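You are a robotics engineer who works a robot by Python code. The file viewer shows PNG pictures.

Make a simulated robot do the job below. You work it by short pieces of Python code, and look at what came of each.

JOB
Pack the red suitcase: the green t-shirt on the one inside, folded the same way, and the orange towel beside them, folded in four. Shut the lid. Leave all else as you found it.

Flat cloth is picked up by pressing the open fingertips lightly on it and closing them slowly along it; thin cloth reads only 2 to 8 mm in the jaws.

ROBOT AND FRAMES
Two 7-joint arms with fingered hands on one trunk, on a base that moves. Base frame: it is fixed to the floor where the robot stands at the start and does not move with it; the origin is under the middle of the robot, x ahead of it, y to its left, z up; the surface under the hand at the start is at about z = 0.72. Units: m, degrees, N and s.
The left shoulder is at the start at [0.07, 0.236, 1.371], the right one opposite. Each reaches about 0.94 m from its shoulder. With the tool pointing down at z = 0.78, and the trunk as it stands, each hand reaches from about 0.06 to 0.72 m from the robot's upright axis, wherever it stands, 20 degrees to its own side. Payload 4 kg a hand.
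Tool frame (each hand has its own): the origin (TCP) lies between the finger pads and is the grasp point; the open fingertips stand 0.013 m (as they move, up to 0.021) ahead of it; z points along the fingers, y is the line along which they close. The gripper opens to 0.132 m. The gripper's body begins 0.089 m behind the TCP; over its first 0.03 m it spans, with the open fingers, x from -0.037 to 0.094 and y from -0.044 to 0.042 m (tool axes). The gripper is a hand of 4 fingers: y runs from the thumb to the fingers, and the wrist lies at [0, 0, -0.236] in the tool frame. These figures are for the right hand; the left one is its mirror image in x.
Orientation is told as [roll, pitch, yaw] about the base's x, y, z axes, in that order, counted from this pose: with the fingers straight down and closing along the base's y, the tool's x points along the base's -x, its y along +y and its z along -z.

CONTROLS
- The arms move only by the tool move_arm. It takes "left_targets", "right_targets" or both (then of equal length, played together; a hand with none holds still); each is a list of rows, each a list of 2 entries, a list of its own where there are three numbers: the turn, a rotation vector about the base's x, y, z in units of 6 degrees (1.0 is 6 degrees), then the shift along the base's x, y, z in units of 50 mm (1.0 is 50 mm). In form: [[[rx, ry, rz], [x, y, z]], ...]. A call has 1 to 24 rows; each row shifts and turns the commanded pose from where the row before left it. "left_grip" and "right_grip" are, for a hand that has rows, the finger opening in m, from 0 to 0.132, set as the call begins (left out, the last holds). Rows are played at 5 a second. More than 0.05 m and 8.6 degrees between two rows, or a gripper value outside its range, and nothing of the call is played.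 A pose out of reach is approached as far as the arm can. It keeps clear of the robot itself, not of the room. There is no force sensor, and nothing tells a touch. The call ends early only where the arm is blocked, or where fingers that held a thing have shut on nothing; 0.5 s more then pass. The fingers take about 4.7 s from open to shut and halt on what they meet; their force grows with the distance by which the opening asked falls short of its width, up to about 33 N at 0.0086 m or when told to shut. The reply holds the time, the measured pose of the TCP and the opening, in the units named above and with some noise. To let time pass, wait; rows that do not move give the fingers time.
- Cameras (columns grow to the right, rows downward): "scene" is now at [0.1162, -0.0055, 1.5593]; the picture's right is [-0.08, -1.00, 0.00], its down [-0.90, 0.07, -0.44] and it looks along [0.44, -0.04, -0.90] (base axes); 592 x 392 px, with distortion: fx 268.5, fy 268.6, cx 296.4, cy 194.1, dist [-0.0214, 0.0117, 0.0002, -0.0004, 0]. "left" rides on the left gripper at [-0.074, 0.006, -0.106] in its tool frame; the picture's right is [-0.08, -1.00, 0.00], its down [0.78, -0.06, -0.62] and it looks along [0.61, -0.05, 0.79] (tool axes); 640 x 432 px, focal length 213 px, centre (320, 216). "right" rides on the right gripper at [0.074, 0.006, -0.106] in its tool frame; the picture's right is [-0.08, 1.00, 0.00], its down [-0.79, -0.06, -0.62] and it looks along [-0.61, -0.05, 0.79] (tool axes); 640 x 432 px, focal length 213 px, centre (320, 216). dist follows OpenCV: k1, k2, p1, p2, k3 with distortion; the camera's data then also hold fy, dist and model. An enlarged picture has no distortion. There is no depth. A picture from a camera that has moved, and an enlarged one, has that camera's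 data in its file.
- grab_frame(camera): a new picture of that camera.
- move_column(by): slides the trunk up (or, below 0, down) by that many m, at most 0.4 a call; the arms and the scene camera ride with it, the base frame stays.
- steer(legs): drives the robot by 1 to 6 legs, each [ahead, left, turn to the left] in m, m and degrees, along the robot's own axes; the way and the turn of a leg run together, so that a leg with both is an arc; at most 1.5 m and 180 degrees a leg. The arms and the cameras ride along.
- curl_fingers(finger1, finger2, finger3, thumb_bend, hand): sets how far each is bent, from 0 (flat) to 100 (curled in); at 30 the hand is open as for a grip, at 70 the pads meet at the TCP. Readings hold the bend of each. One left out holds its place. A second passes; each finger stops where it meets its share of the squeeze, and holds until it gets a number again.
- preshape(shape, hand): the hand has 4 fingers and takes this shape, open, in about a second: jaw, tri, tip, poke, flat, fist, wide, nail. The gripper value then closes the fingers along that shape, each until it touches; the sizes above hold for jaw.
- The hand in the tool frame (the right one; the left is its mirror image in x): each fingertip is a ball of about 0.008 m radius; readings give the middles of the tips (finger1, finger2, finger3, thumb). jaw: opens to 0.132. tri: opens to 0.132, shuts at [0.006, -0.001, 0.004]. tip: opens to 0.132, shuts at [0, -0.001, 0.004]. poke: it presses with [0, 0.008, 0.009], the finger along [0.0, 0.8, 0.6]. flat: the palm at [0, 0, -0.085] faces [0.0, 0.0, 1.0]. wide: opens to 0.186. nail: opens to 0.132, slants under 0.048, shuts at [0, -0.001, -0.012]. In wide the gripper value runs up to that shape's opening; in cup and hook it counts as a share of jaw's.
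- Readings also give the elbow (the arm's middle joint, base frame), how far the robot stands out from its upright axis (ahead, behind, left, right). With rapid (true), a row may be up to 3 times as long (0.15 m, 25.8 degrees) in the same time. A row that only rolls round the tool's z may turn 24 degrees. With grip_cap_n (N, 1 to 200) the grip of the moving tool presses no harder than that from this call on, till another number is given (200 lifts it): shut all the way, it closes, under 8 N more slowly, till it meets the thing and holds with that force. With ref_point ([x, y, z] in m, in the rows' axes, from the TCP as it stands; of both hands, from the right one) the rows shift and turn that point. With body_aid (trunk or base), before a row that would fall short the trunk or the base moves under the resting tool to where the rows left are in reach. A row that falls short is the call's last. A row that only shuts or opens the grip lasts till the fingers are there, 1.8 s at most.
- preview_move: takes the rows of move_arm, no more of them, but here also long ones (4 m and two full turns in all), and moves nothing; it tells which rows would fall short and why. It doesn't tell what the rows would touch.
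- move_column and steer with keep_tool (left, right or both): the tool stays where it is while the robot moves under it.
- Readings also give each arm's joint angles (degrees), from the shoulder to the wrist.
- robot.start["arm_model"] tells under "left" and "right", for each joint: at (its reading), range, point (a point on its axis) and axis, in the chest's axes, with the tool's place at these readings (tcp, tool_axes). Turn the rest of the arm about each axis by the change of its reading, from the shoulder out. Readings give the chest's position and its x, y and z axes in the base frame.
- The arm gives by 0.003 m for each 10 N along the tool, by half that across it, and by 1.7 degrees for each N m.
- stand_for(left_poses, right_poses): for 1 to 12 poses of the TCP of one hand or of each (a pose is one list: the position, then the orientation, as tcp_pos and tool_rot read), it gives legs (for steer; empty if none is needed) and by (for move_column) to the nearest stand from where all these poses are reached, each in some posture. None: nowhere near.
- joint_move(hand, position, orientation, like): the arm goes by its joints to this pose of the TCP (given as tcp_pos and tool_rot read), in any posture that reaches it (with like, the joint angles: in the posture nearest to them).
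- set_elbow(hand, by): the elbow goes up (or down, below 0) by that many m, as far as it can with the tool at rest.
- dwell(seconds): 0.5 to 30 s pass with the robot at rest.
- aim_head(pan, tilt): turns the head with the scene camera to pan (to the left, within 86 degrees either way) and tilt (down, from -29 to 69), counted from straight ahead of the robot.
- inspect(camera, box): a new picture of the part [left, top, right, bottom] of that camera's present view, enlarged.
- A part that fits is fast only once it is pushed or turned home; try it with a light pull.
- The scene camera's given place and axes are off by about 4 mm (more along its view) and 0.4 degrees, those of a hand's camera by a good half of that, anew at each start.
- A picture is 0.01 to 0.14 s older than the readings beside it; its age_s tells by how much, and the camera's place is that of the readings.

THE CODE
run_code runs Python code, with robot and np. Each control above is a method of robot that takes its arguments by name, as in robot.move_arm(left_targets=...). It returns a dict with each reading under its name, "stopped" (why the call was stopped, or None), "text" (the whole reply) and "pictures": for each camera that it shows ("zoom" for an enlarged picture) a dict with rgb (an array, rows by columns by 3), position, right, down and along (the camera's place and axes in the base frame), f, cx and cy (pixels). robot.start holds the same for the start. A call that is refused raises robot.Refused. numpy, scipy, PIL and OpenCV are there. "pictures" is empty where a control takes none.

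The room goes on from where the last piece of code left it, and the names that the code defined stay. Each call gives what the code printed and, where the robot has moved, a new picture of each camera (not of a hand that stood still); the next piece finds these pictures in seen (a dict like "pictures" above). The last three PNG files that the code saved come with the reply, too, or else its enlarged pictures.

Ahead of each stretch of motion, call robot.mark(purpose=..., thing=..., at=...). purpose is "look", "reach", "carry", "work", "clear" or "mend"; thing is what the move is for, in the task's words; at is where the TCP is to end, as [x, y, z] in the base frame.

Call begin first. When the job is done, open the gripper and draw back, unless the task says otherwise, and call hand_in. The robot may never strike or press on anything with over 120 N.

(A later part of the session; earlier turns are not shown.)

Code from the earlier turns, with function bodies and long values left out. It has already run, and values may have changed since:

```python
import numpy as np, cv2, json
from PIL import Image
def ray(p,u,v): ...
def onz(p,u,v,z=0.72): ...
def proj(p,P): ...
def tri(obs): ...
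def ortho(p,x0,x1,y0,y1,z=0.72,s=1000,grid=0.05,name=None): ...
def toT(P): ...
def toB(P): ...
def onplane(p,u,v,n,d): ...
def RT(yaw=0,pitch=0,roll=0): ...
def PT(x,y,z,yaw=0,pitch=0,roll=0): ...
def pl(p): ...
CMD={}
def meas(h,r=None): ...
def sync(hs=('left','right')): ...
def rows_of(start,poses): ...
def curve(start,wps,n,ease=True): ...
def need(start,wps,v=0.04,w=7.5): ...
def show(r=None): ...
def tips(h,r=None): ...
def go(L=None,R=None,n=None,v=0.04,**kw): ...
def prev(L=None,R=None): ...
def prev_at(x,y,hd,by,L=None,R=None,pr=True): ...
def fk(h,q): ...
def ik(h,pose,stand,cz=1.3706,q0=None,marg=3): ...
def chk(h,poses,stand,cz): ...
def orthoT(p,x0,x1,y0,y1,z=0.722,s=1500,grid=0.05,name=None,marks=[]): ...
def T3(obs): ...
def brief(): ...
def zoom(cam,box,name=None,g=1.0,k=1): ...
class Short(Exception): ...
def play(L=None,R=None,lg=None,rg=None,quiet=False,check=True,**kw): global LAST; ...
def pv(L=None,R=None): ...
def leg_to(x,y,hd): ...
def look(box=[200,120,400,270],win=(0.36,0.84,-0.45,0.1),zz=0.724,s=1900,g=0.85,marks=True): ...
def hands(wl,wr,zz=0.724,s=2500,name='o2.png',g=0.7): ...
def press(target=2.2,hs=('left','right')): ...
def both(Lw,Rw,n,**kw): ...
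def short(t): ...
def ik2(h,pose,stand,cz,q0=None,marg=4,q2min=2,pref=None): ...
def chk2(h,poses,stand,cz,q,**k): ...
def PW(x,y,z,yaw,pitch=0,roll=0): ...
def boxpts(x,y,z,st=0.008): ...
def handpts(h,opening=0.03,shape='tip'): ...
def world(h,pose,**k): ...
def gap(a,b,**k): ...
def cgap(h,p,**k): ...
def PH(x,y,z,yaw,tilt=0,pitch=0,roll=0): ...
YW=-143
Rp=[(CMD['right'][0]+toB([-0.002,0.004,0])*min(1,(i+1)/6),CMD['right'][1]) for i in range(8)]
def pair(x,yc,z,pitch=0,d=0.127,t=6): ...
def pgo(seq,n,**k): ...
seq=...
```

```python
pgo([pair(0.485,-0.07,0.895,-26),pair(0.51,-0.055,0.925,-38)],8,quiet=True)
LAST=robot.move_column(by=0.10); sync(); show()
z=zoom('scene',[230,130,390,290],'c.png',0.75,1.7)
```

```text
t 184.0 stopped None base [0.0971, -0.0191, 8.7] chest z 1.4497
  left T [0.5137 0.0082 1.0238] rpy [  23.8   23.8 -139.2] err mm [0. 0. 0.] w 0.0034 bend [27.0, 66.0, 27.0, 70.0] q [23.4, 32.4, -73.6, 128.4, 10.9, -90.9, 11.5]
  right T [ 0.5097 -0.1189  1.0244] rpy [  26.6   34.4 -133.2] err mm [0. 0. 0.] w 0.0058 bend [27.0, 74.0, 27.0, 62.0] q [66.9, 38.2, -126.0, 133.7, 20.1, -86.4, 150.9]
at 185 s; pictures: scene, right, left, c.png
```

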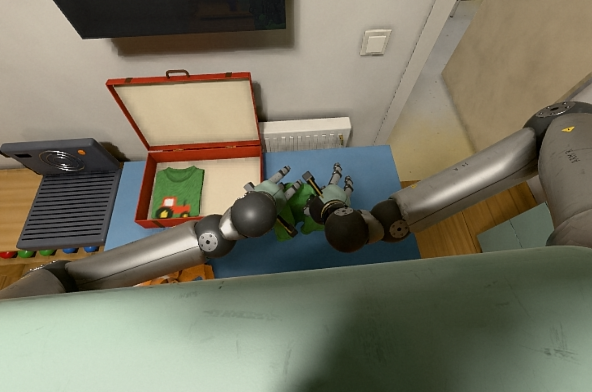

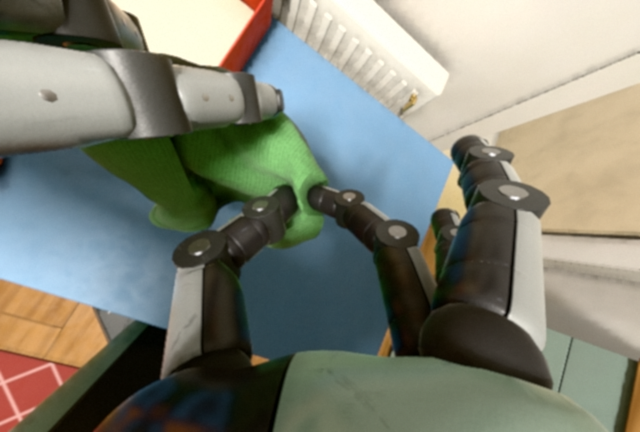

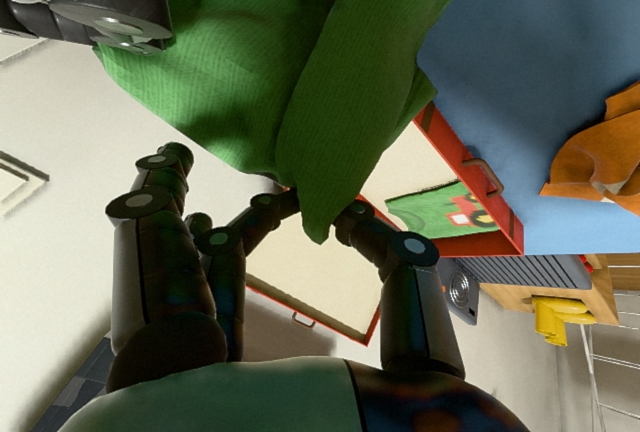

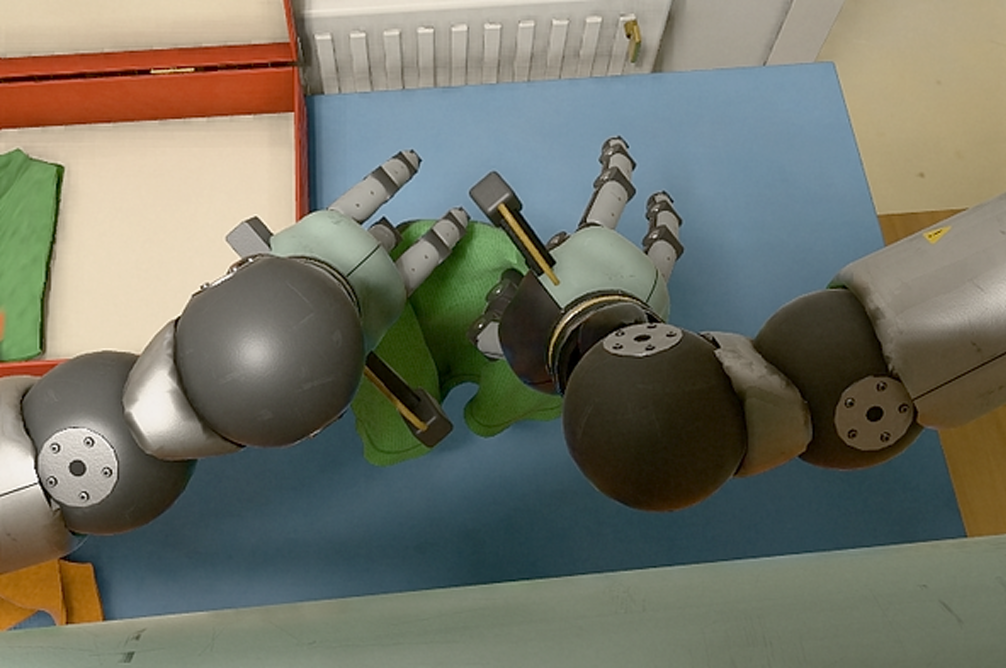

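```python
p=toB([0.095,0.19,0])
LAST=robot.steer(legs=[leg_to(p[0],p[1],10.0)]); sync(); show()
def pair(x,yc,z,pitch=0,d=0.139,t=6): return PH(x+0.002,yc+d/2,z,YW,-t,pitch),PH(x-0.002,yc-d/2,z,YW,t,pitch)
pgo([pair(0.58,0.24,1.03,-40),pair(0.68,0.34,1.03,-42),pair(0.745,0.372,1.02,-42)],14)
z=zoom('scene',[170,90,330,250],'c.png',0.8,1.7)
```

```text
t 187.1 stopped None base [0.0701, 0.2089, 9.7] chest z 1.4501
  left T [0.5145 0.2436 1.0239] rpy [  23.9   23.8 -138.2] err mm [0. 0. 0.] w 0.0034 bend [27.0, 66.0, 27.0, 70.0] q [23.4, 32.4, -73.7, 128.5, 10.9, -90.9, 11.6]
  right T [0.513  0.1168 1.0249] rpy [  26.7   34.4 -132.3] err mm [0. 0. 0.] w 0.0058 bend [27.0, 74.0, 27.0, 62.0] q [67.0, 38.2, -126.1, 133.7, 20.1, -86.4, 151.0]
t 191.0 stopped None base [0.0702, 0.2087, 9.7] chest z 1.4498
  left T [0.747  0.4405 1.0195] rpy [  26.7   26.9 -137.7] err mm [ 0.2 -0.9 -0.5] w 0.0031 bend [27.0, 66.0, 27.0, 70.0] q [10.6, -4.4, 7.7, 100.2, -13.7, -73.5, -50.1]
  right T [0.7429 0.3018 1.0193] rpy [  30.4   37.6 -130.9] err mm [ 0.  -0.7 -0.7] w 0.0058 bend [27.0, 74.0, 27.0, 62.0] q [40.2, 5.7, -72.0, 81.8, 11.9, -71.3, 114.7]
at 192 s; pictures: scene, right, left, c.png
```

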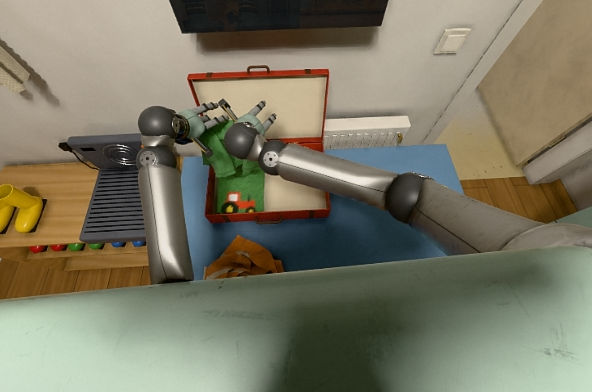

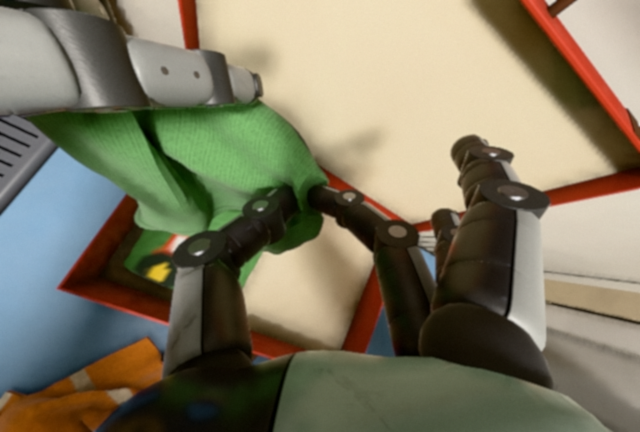

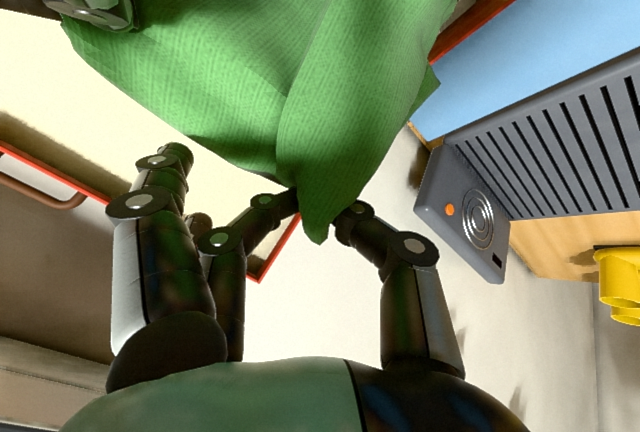

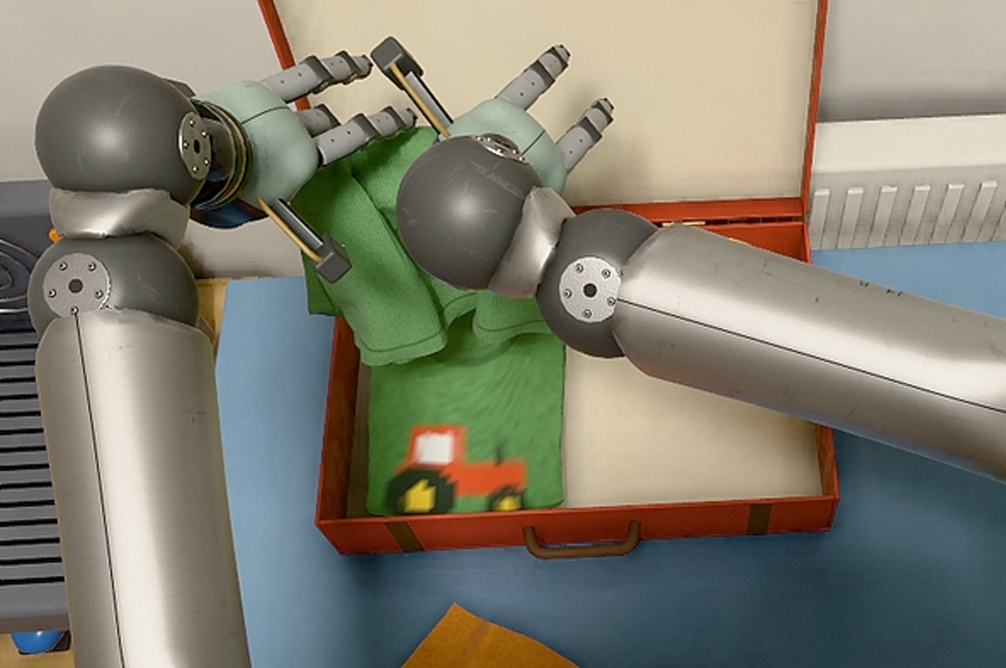

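```python
zr=zoom('right',[0,80,340,310],'b.png',0.85,1.8); zl=zoom('left',[320,0,520,135],'a.png',0.8,1.2)
gl=seen['left']; gr=seen['right']
print('chest left shoulder',T3([(z,310/1.7,312/1.7),(gl,440,85)]))
print('hem left',T3([(z,362/1.7,362/1.7),(gr,136,224)]))
print('hem flute',T3([(z,445/1.7,342/1.7),(gr,200,232)]))
for zz in (0.80,0.82,0.84): print(zz,[toT(onz(z,u/1.7,v/1.7,zz)).round(3) for u,v in [(310,312),(362,362),(445,342),(478,335),(545,332)]])
print([toT(onz(z,u/1.7,v/1.7,0.742)).round(3) for u,v in [(368,510),(562,505),(565,350)]],[toT(onz(z,u/1.7,v/1.7,0.792)).round(3) for u,v in [(316,522),(838,496)]])
```

```text
chest left shoulder (array([0.761 , 0.5053, 0.801 ]), array([0.0009, 0.0009]))
hem left (array([0.6727, 0.4349, 0.8597]), array([0.0032, 0.0032]))
hem flute (array([0.6914, 0.3742, 0.8549]), array([0.0005, 0.0005]))
0.8 [array([0.762, 0.507, 0.8  ]), array([0.708, 0.457, 0.8  ]), array([0.725, 0.386, 0.8  ]), array([0.73 , 0.358, 0.8  ]), array([0.73 , 0.299, 0.8  ])]
0.82 [array([0.749, 0.499, 0.82 ]), array([0.697, 0.451, 0.82 ]), array([0.712, 0.382, 0.82 ]), array([0.718, 0.354, 0.82 ]), array([0.718, 0.297, 0.82 ])]
0.84 [array([0.736, 0.492, 0.84 ]), array([0.685, 0.444, 0.84 ]), array([0.7  , 0.377, 0.84 ]), array([0.706, 0.35 , 0.84 ]), array([0.706, 0.294, 0.84 ])]
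[array([0.594, 0.459, 0.742]), array([0.59 , 0.291, 0.742]), array([0.745, 0.288, 0.742])] [array([0.565, 0.485, 0.792]), array([0.565, 0.059, 0.792])]
at 192 s; pictures: b.png, a.png
```

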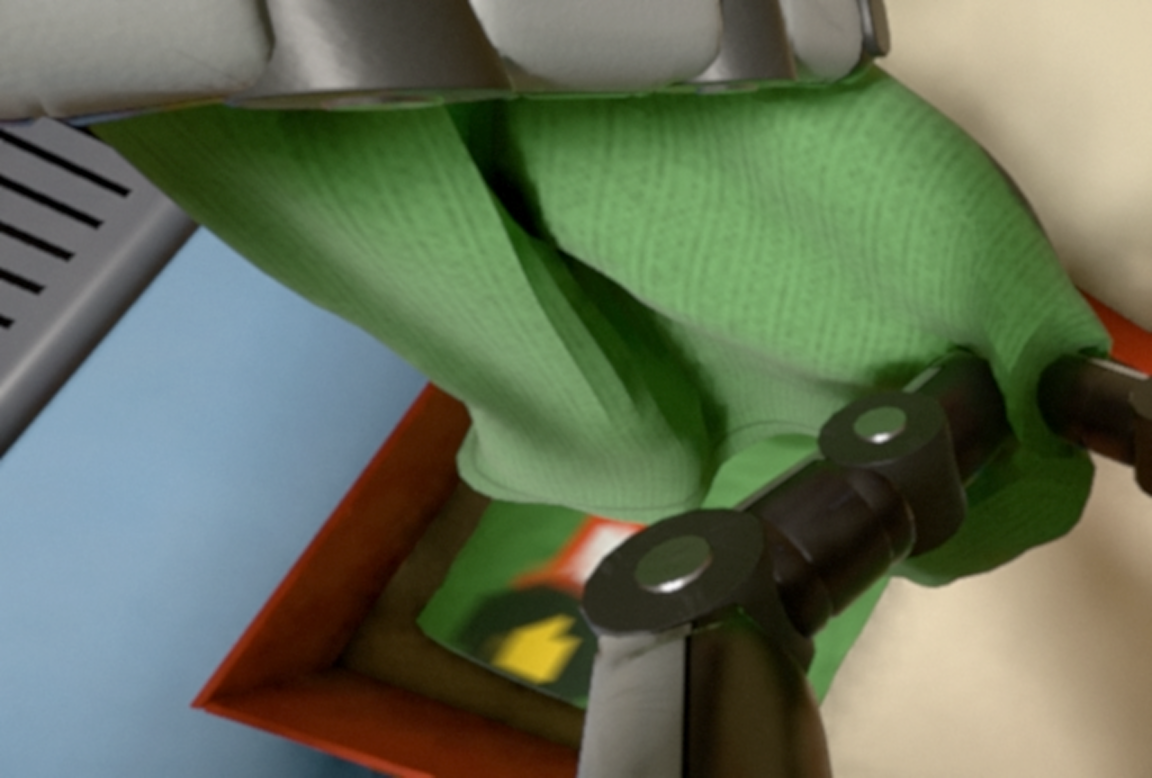

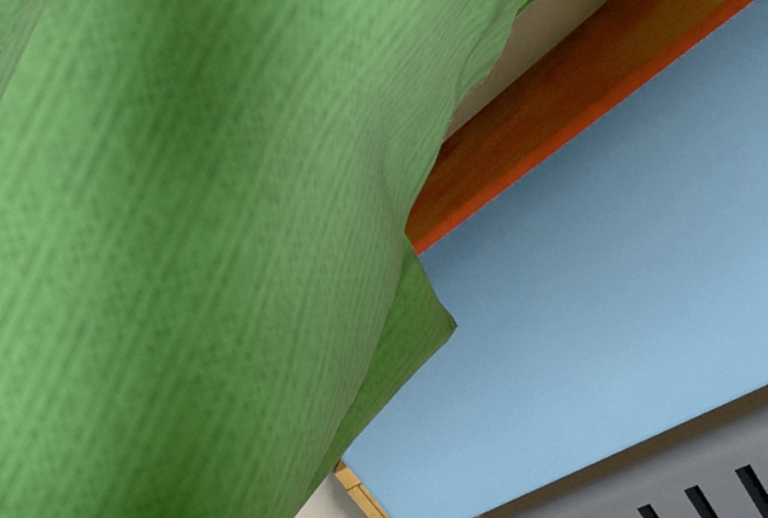

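```python
zc=zoom('scene',[196,135,262,185],'c.png',0.55,2); zl=zoom('left',[385,30,470,140],'a.png',0.6,1.5)
```

```text
at 192 s; pictures: c.png, a.png
```

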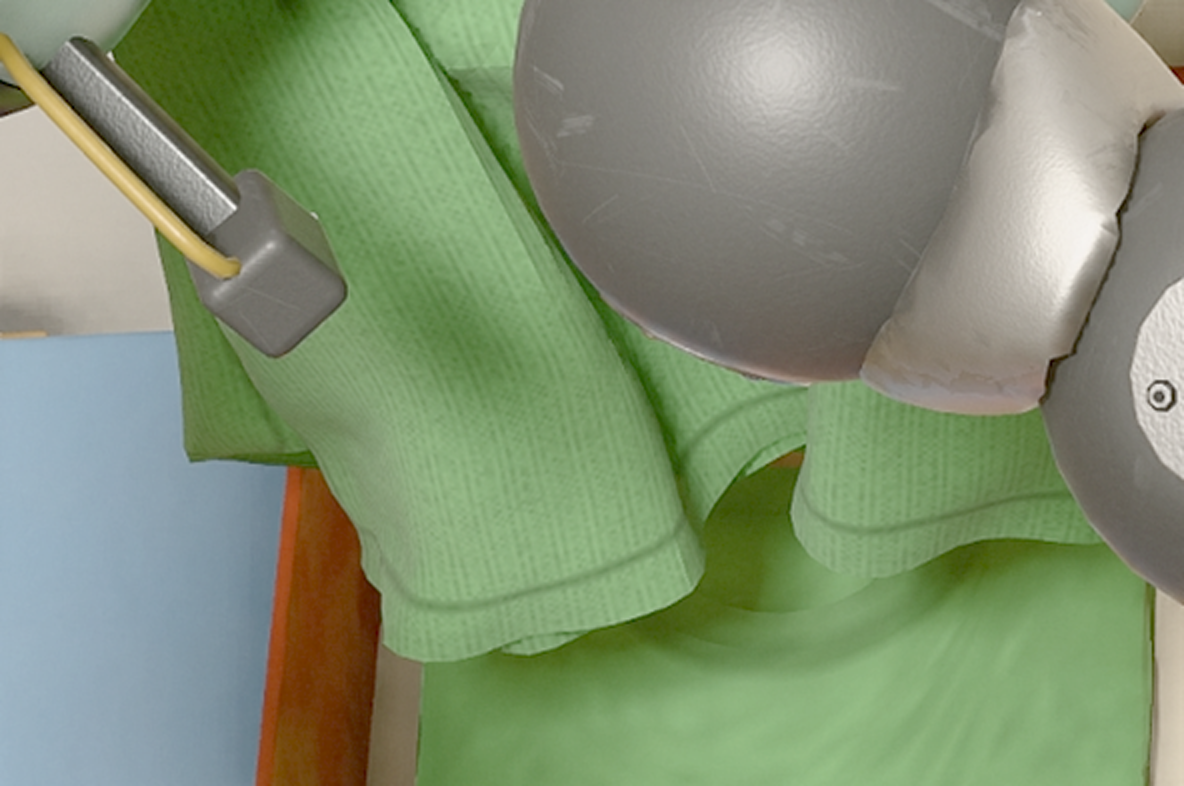

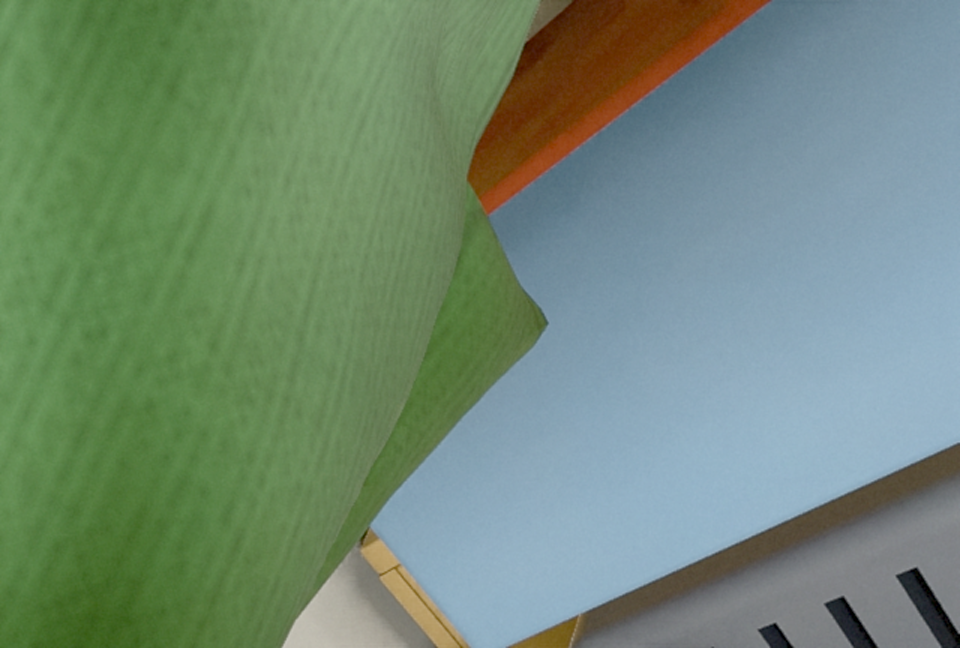

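```python
seq=[pair(0.75,0.362,1.02,-62),pair(0.76,0.355,1.015,-85)]
full=seq+[pair(0.775,0.355,0.96,-85),pair(0.73,0.36,0.905,-72),pair(0.68,0.368,0.855,-50),pair(0.64,0.372,0.80,-25)]
print(short(pv([s[0] for s in full],[s[1] for s in full])))
print([ (round(float(cgap('left',s[0],opening=0.005)),3),round(float(cgap('right',s[1],opening=0.005)),3)) for s in full])
pgo(seq,10)
z=zoom('scene',[170,90,330,250],'c.png',0.8,1.7)
```

```text
ok
[(0.095, 0.102), (0.105, 0.109), (0.081, 0.085), (0.085, 0.089), (0.05, 0.066), (0.007, 0.033)]
t 195.1 stopped None base [0.0702, 0.2087, 9.7] chest z 1.45
  left T [0.7619 0.4237 1.015 ] rpy [  74.    51.7 -106.1] err mm [ 0.  -0.8  0. ] w 0.0031 bend [27.0, 66.0, 27.0, 70.0] q [-3.9, -4.3, 5.0, 91.9, -9.5, -8.0, -57.1]
  right T [0.7568 0.2852 1.0145] rpy [ 89.4  53.2 -86.7] err mm [-1.1 -0.5 -0.5] w 0.0058 bend [27.0, 74.0, 27.0, 62.0] q [49.1, -7.1, -130.5, 46.9, 69.0, -60.5, 121.9]
at 196 s; pictures: scene, right, left, c.png
```

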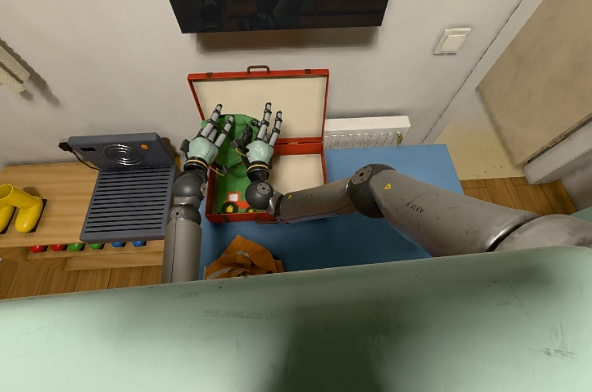

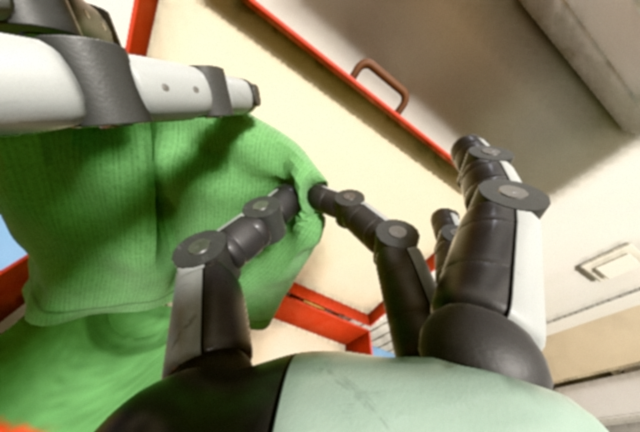

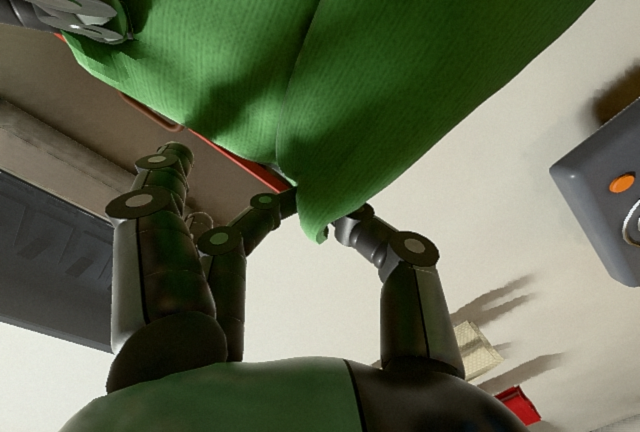

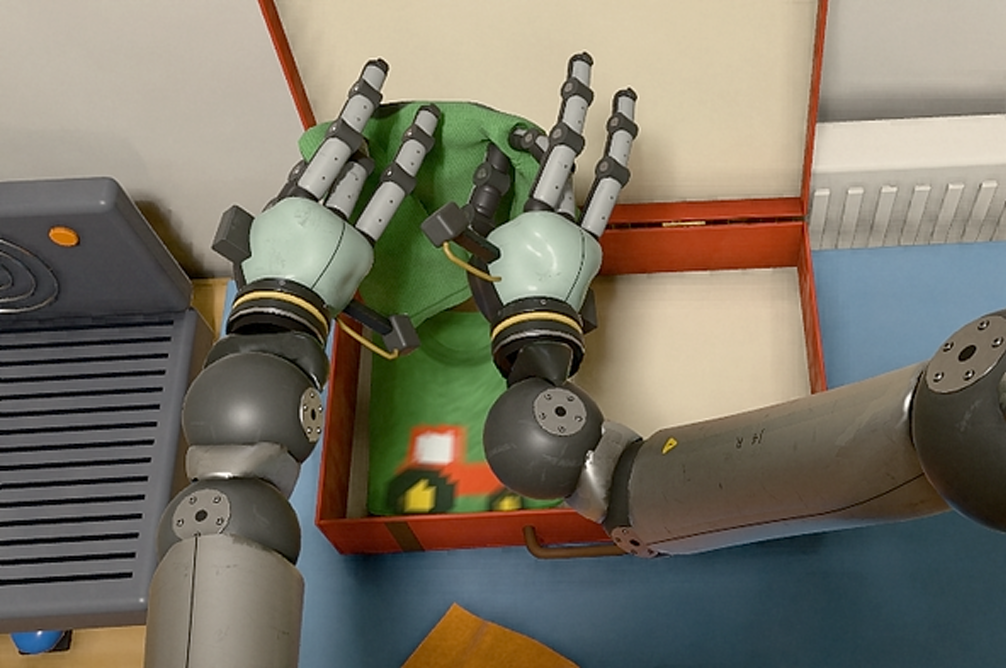

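```python
zc=zoom('scene',[205,140,275,190],'c.png',0.6,1.8); zr=zoom('right',[0,190,330,400],'b.png',0.75,1.8)
gr=seen['right']
for zz in (0.80,0.82,0.84): print(zz,[toT(onz(gr,u,v,zz)).round(3) for u,v in [(28,322),(100,316),(165,305),(265,328)]])
print(toT(gr['position']))
```

```text
0.8 [array([0.725, 0.431, 0.8  ]), array([0.743, 0.393, 0.8  ]), array([0.77 , 0.351, 0.8  ]), array([0.781, 0.235, 0.8  ])]
0.82 [array([0.72 , 0.423, 0.82 ]), array([0.736, 0.387, 0.82 ]), array([0.761, 0.348, 0.82 ]), array([0.772, 0.241, 0.82 ])]
0.84 [array([0.714, 0.414, 0.84 ]), array([0.73 , 0.382, 0.84 ]), array([0.753, 0.346, 0.84 ]), array([0.762, 0.247, 0.84 ])]
[0.6498 0.3177 1.0774]
at 196 s; pictures: c.png, b.png
```

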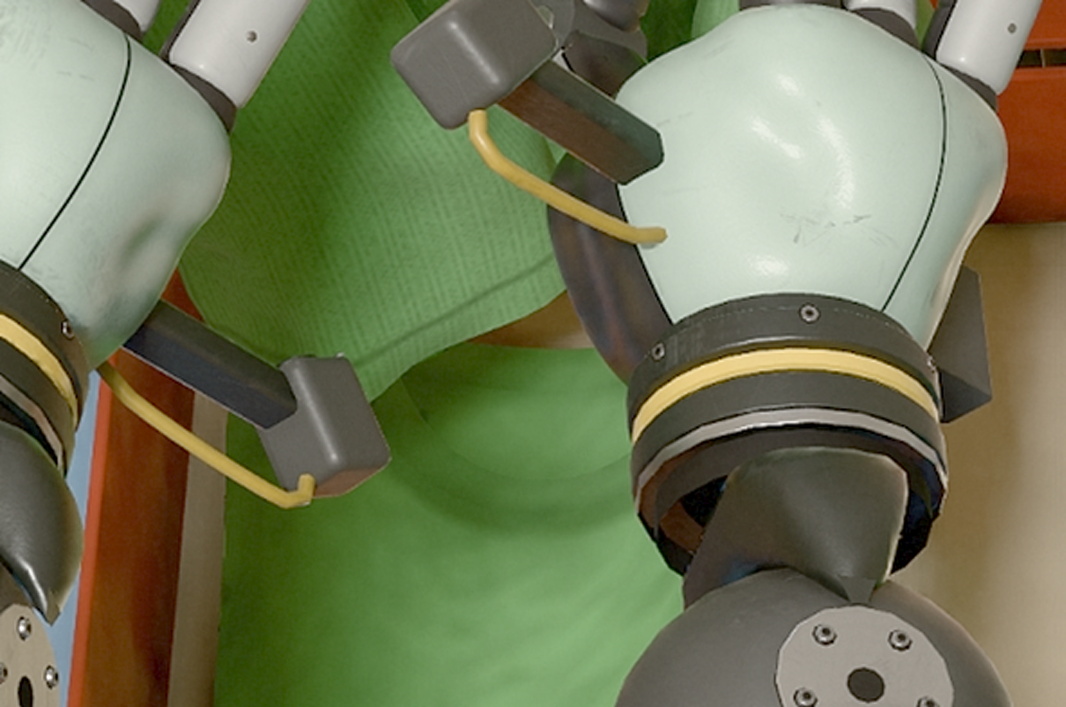

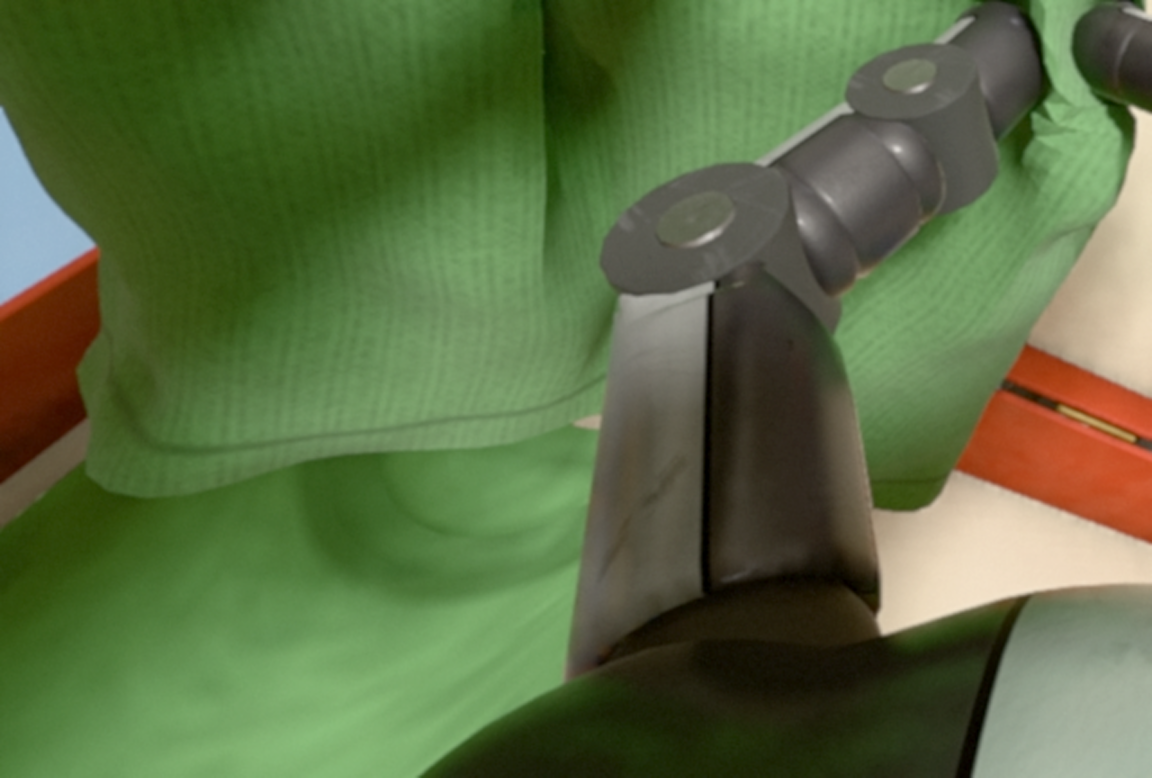

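```python
pgo([pair(0.772,0.362,0.975,-88),pair(0.773,0.366,0.945,-87),pair(0.762,0.367,0.918,-82)],10)
zc=zoom('scene',[195,120,295,225],'c.png',0.7,1.8)
```

```text
Traceback (most recent call last):
  File "code79", line 2, in <module>
    pgo([pair(0.772,0.362,0.975,-88),pair(0.773,0.366,0.945,-87),pair(0.762,0.367,0.918,-82)],10)
    ~~~^^^^^^^^^^^^^^^^^^^^^^^^^^^^^^^^^^^^^^^^^^^^^^^^^^^^^^^^^^^^^^^^^^^^^^^^^^^^^^^^^^^^^^^^^^
  File "code71", line 3, in pgo
    def pgo(seq,n,**k): return both([s[0] for s in seq],[s[1] for s in seq],n,**k)
                               ~~~~^^^^^^^^^^^^^^^^^^^^^^^^^^^^^^^^^^^^^^^^^^^^^^^
  File "code45", line 8, in both
    return play(cv(CMD['left'],Lw) if Lw else None,cv(CMD['right'],Rw) if Rw else None,**kw)
  File "code22", line 13, in play
    if 'every row is in reach' not in t: raise Short(' | '.join(l for l in t.split('\n') if 'fingertips' not in l))
                                         ^^^^^^^^^^^^^^^^^^^^^^^^^^^^^^^^^^^^^^^^^^^^^^^^^^^^^^^^^^^^^^^^^^^^^^^^^^
Short: right hand would fall short: row 5, 6, 7 (row 5: the arm would meet the robot's body; short by 0.011 m and 0.0 degrees; the last pose is in reach with the trunk moved by -0.1 m; with body_aid the robot looks for a place from which the rows are in reach)
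at 196 s; pictures: scene
```

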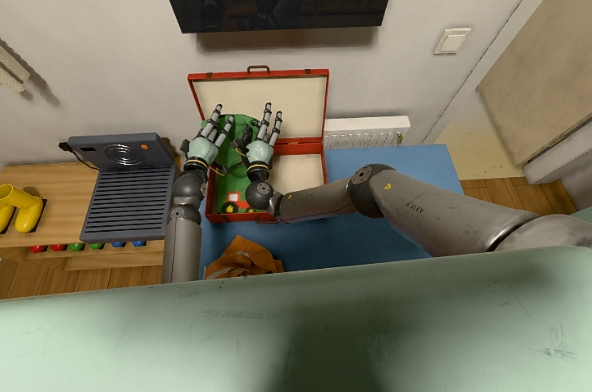

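```python
bx,by_,bh=LAST['robot x, y, heading']
rest=[pair(0.772,0.366,0.93,-85),pair(0.745,0.368,0.895,-76),pair(0.71,0.37,0.86,-58),pair(0.67,0.372,0.825,-40),pair(0.635,0.372,0.80,-25)]
for by in (-0.085,-0.12): print(short(prev_at(bx,by_,bh,by,[s[0] for s in rest],[s[1] for s in rest],pr=False)))
pgo([pair(0.772,0.365,1.015,-85)],3,quiet=True)
LAST=robot.move_column(by=-0.085); sync(); show()
zc=zoom('scene',[185,120,295,235],'c.png',0.7,1.8)
```

```text
ok
ok
t 198.5 stopped None base [0.0702, 0.2087, 9.7] chest z 1.3649
  left T [0.773  0.4336 0.9313] rpy [  74.    51.7 -106. ] err mm [0. 0. 0.] w 0.0031 bend [27.0, 66.0, 27.0, 70.0] q [-1.9, -3.6, 6.1, 90.1, -10.6, -8.1, -56.6]
  right T [0.7694 0.2943 0.9303] rpy [ 89.5  53.2 -86.6] err mm [0. 0. 0.] w 0.0058 bend [27.0, 74.0, 27.0, 62.0] q [46.7, -8.3, -124.5, 42.4, 65.6, -54.8, 121.7]
at 199 s; pictures: scene, right, left, c.png
```

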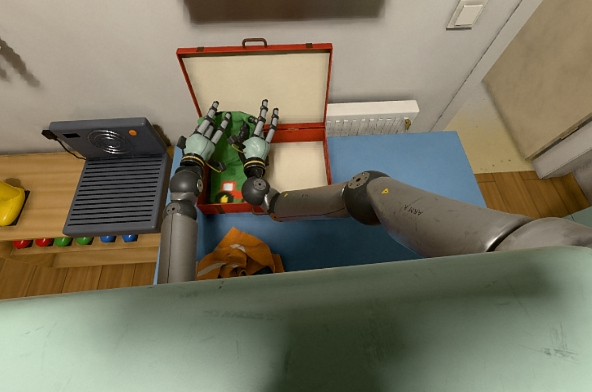

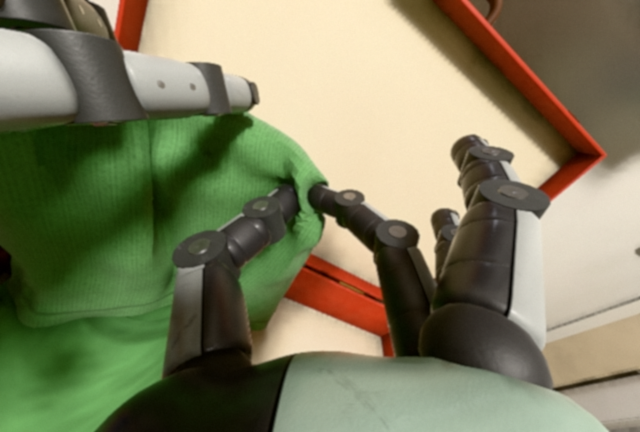

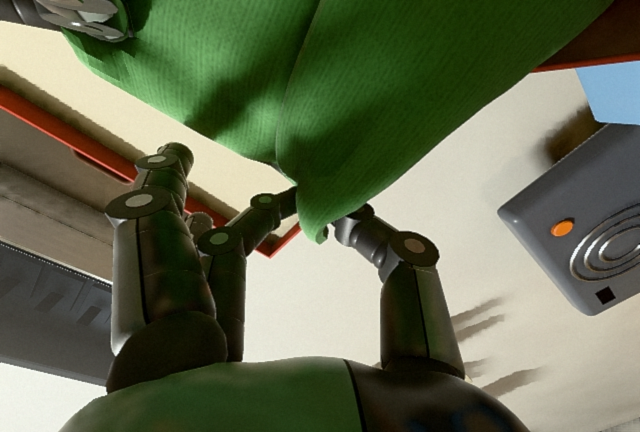

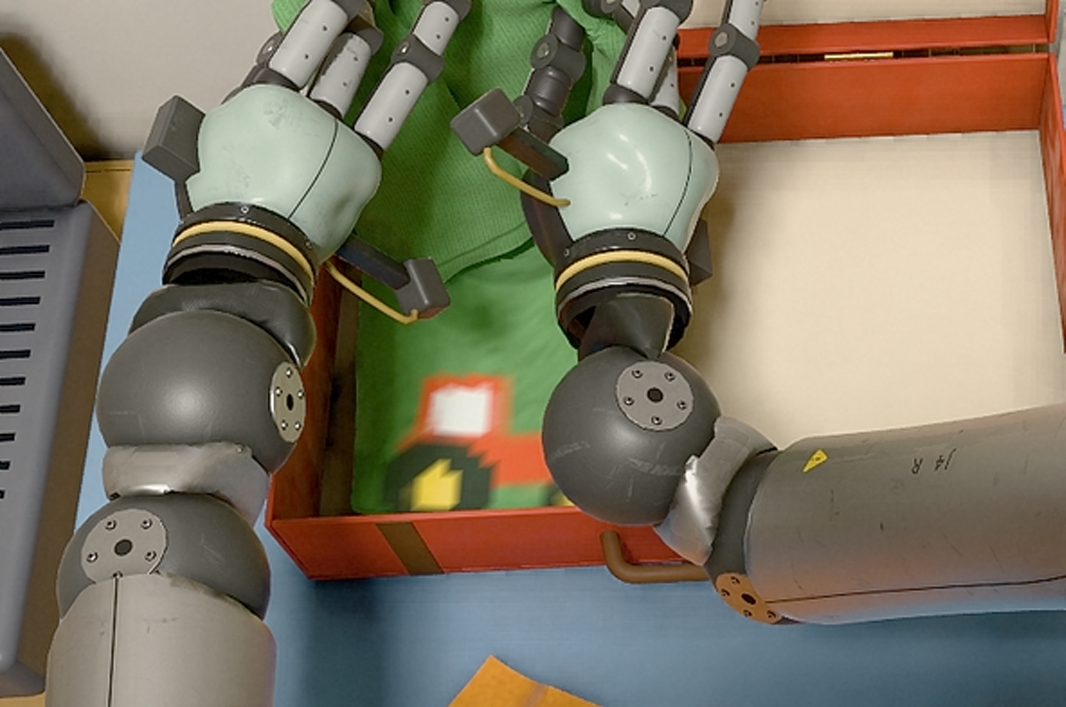

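```python
seq=[pair(0.74,0.367,0.915,-80),pair(0.705,0.369,0.888,-68),pair(0.672,0.371,0.852,-50),pair(0.648,0.372,0.815,-32)]
print([ (round(float(cgap('left',s[0],opening=0.005)),3),round(float(cgap('right',s[1],opening=0.005)),3)) for s in seq])
pgo(seq,15)
zc=zoom('scene',[185,115,295,230],'c.png',0.8,1.8)
```

```text
[(0.081, 0.082), (0.066, 0.074), (0.046, 0.062), (0.017, 0.044)]
t 203.1 stopped None base [0.0702, 0.2087, 9.7] chest z 1.3643
  left T [0.6504 0.4411 0.8146] rpy [  20.1   19.1 -140.5] err mm [ 0.5 -0.4 -0.4] w 0.0032 bend [27.0, 67.0, 27.0, 70.0] q [-1.5, -3.1, 7.8, 98.3, -16.3, -69.4, -47.5]
  right T [0.6448 0.3026 0.8146] rpy [  21.9   30.7 -135.7] err mm [-1.2 -0.1 -0.4] w 0.0061 bend [27.0, 74.0, 27.0, 62.0] q [28.9, 5.0, -75.0, 78.8, 16.5, -68.5, 113.5]
at 203 s; pictures: scene, right, left, c.png
```

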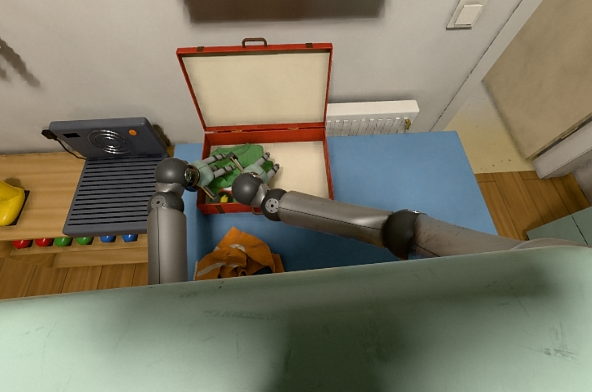

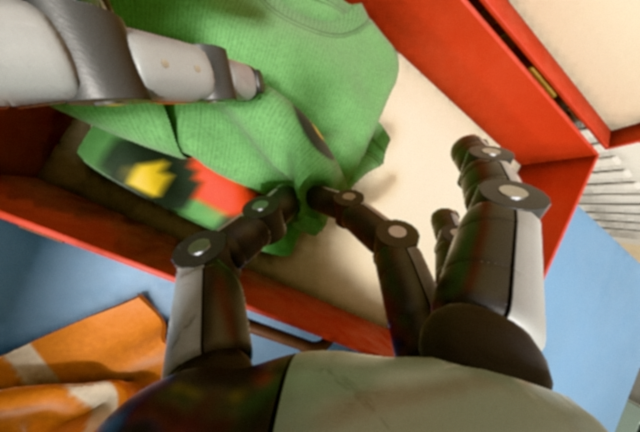

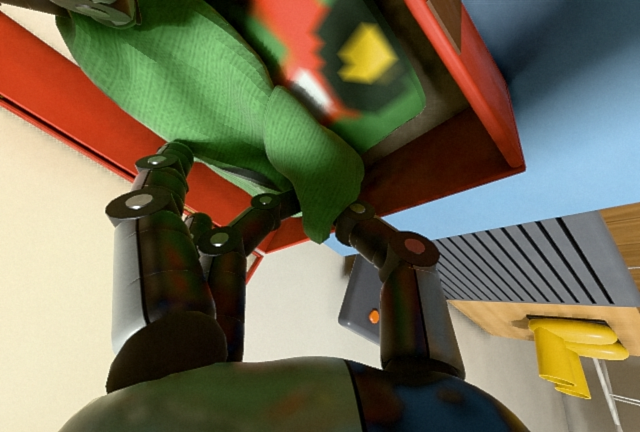

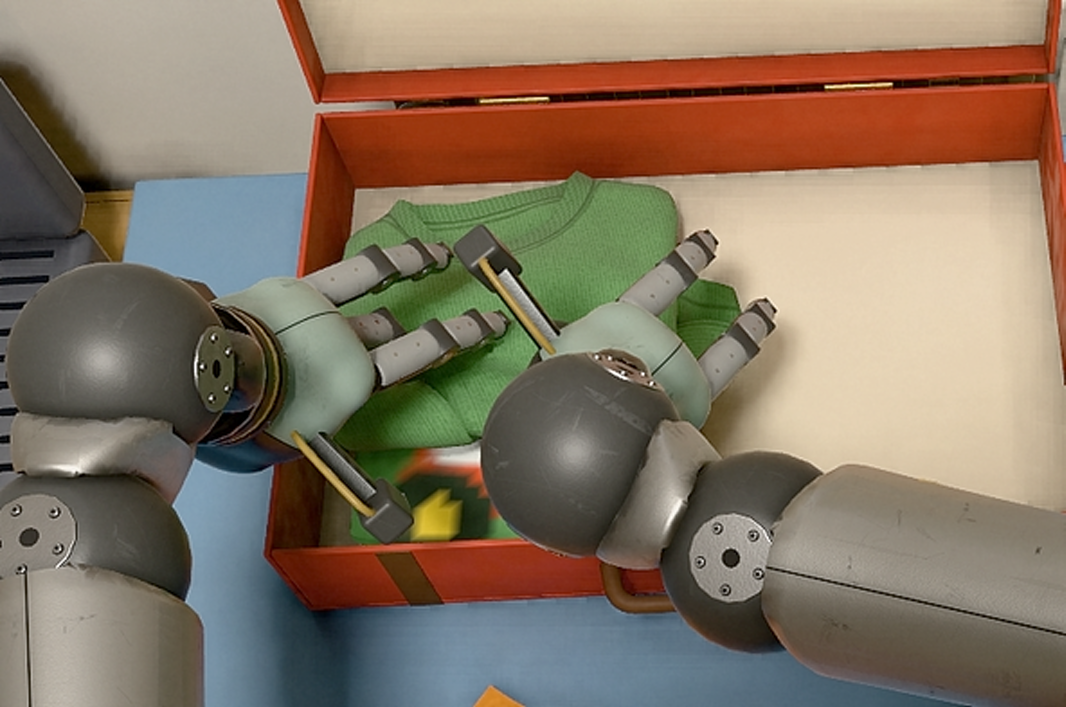

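```python
im=orthoT(zc,0.54,0.87,0.15,0.53,z=0.752,s=2600,marks=list(tips('left'))+list(tips('right')))
SAMP=np.array([[0.780,0.466],[0.8006,0.424],[0.80,0.324],[0.777,0.281],[0.590,0.288],[0.594,0.460]])
def outline(im,x1,y1,s,P=SAMP,col=(255,255,0)):
    cv2.polylines(im,[np.int32(np.c_[(y1-P[:,1])*s,(x1-P[:,0])*s])],True,col,1); return im
Image.fromarray(outline(im,0.87,0.53,2600)).save('o1.png')
zr=zoom('right',[150,0,450,290],'b.png',0.9,1.6)
```

```text
at 203 s; pictures: o1.png, b.png
```

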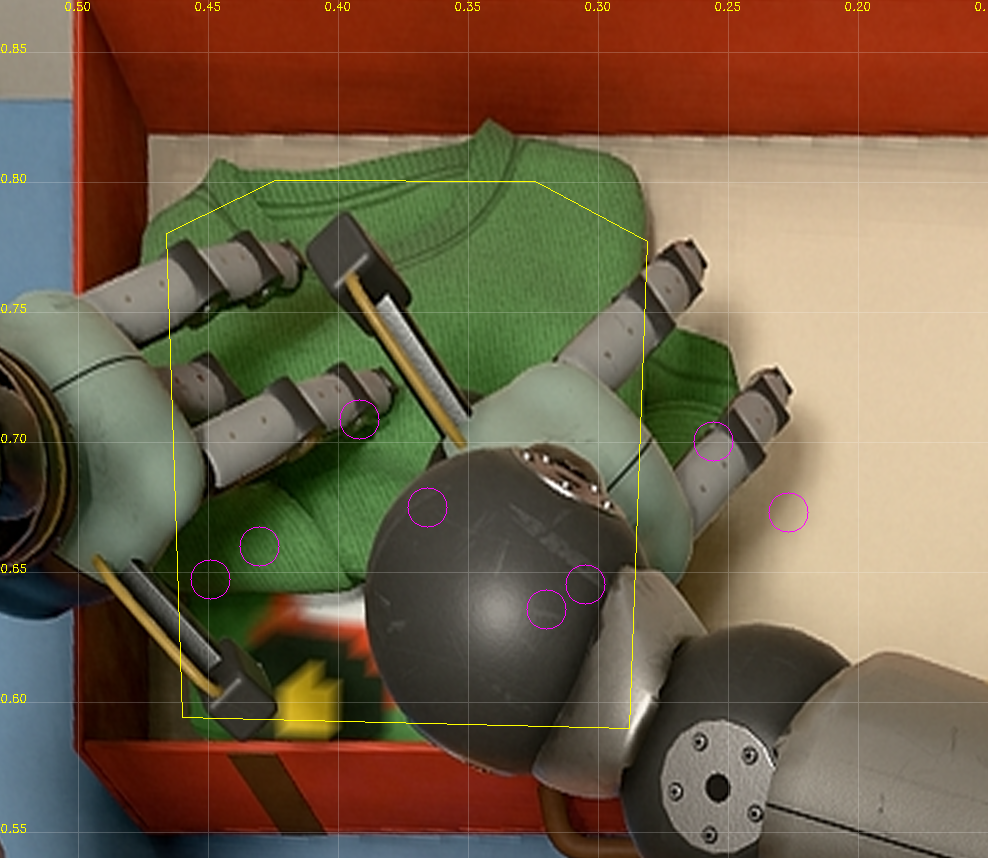

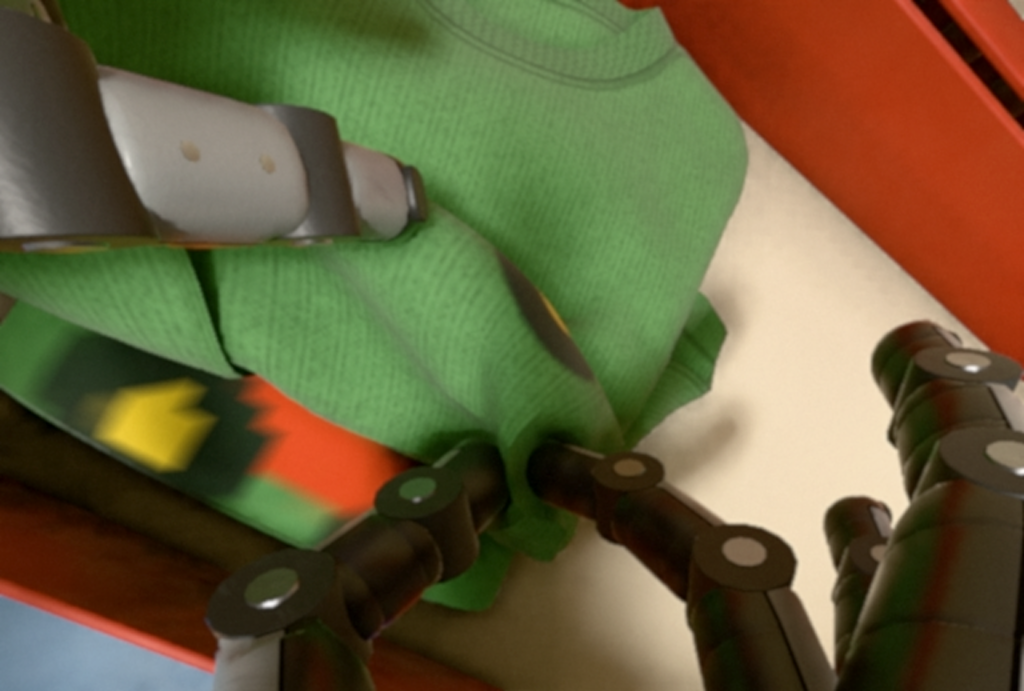

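```python
for p in (-45,-35,-25,-15):
    print(p,[((x,z),round(float(min(cgap('left',pair(x,0.372,z,p)[0],opening=o) for o in (0.005,0.025))),3),round(float(cgap('right',pair(x,0.372,z,p)[1],opening=0.025)),3)) for x in (0.61,0.625) for z in (0.795,0.805,0.815)])
print(tips('left'),tips('right'))
```

```text
-45 [((0.61, 0.795), 0.0, 0.001), ((0.61, 0.805), 0.0, 0.001), ((0.61, 0.815), 0.006, 0.009), ((0.625, 0.795), 0.001, 0.002), ((0.625, 0.805), 0.001, 0.008), ((0.625, 0.815), 0.006, 0.017)]
-35 [((0.61, 0.795), 0.001, 0.001), ((0.61, 0.805), 0.001, 0.005), ((0.61, 0.815), 0.009, 0.013), ((0.625, 0.795), 0.001, 0.007), ((0.625, 0.805), 0.0, 0.015), ((0.625, 0.815), 0.009, 0.022)]
-25 [((0.61, 0.795), 0.001, 0.002), ((0.61, 0.805), 0.004, 0.009), ((0.61, 0.815), 0.012, 0.017), ((0.625, 0.795), 0.001, 0.014), ((0.625, 0.805), 0.004, 0.02), ((0.625, 0.815), 0.012, 0.026)]
-15 [((0.61, 0.795), 0.001, 0.006), ((0.61, 0.805), 0.007, 0.013), ((0.61, 0.815), 0.015, 0.021), ((0.625, 0.795), 0.002, 0.019), ((0.625, 0.805), 0.007, 0.024), ((0.625, 0.815), 0.015, 0.031)]
[[0.6749 0.3657 0.8279]
 [0.66   0.43   0.8142]
 [0.7085 0.3918 0.8441]
 [0.6472 0.4489 0.808 ]] [[0.7003 0.2556 0.8476]
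 [0.6454 0.3049 0.8113]
 [0.6729 0.2269 0.8244]
 [0.6356 0.3197 0.8055]]
at 203 s; pictures: none, as the robot has not moved
```

```python
a=PH(0.615,0.434,0.808,YW,-3,-22); b=PH(0.612,0.298,0.802,YW,6,-20)
print([round(float(cgap('left',a,opening=o)),3) for o in (0.005,0.03)],[round(float(cgap('right',b,opening=o)),3) for o in (0.005,0.03)],gap(a,b))
both([PH(0.628,0.438,0.812,YW,-5,-27),a],[PH(0.625,0.300,0.808,YW,6,-26),b],6,quiet=True); brief()
robot.mark(purpose='clear',thing='green t-shirt in the suitcase',at=[float(v) for v in toB([0.60,0.44,0.88])])
Lp=[a]*5+curve(a,[PH(0.612,0.436,0.85,YW,-3,-20),PH(0.57,0.47,0.90,YW,-3,-15)],9)
Rp=[b]*5+curve(b,[PH(0.61,0.292,0.85,YW,6,-18),PH(0.57,0.20,0.90,YW+15,4,-12)],9)
play(Lp,Rp,lg=0.03,rg=0.032)
def lookcase(zz=0.752,name='o1.png'):
    s=robot.grab_frame(camera='scene')['pictures']['scene']
    uv=proj(s,np.array([toB([x,y,0.76]) for x in (0.55,0.86) for y in (0.04,0.50)]))
    zc=zoom('scene',[int(uv[:,0].min()),int(uv[:,1].min()),int(uv[:,0].max()),int(uv[:,1].max())])
    im=orthoT(zc,0.54,0.87,0.03,0.53,z=zz,s=2300); im=(255*(im/255)**0.85).astype(np.uint8)
    Image.fromarray(outline(im,0.87,0.53,2300)).save(name); return zc
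zc=lookcase()
```

```text
[0.019, 0.01] [0.017, 0.01] 0.028372638964306078
204.8  | l cmd z 0.8080 dz -1.2 tipz [4.6 5.5 3.7 3.8] tipy [ 76.8  13.5  78.4 -10.1] w 0.0032 | r cmd z 0.8020 dz -0.9 tipz [4.  3.1 4.2 2.9] tipy [ 76.4  -2.6  77.9 -21.3] w 0.0061
t 209.3 stopped None base [0.0702, 0.2087, 9.7] chest z 1.3643
  left T [0.5702 0.47   0.8988] rpy [   9.7    8.9 -142.3] err mm [ 0.2  0.1 -1.2] w 0.0301 bend [4.0, 61.0, 5.0, 61.0] q [-0.8, -10.3, 15.7, 116.2, -17.4, -101.3, -55.0]
  right T [0.5695 0.1998 0.8991] rpy [   9.8   11.3 -126.8] err mm [-0.4 -0.2 -0.9] w 0.032 bend [2.0, 60.0, 2.0, 60.0] q [6.3, 1.6, -34.1, 108.2, -8.0, -98.8, 81.5]
at 209 s; pictures: scene, right, left, o1.png
```

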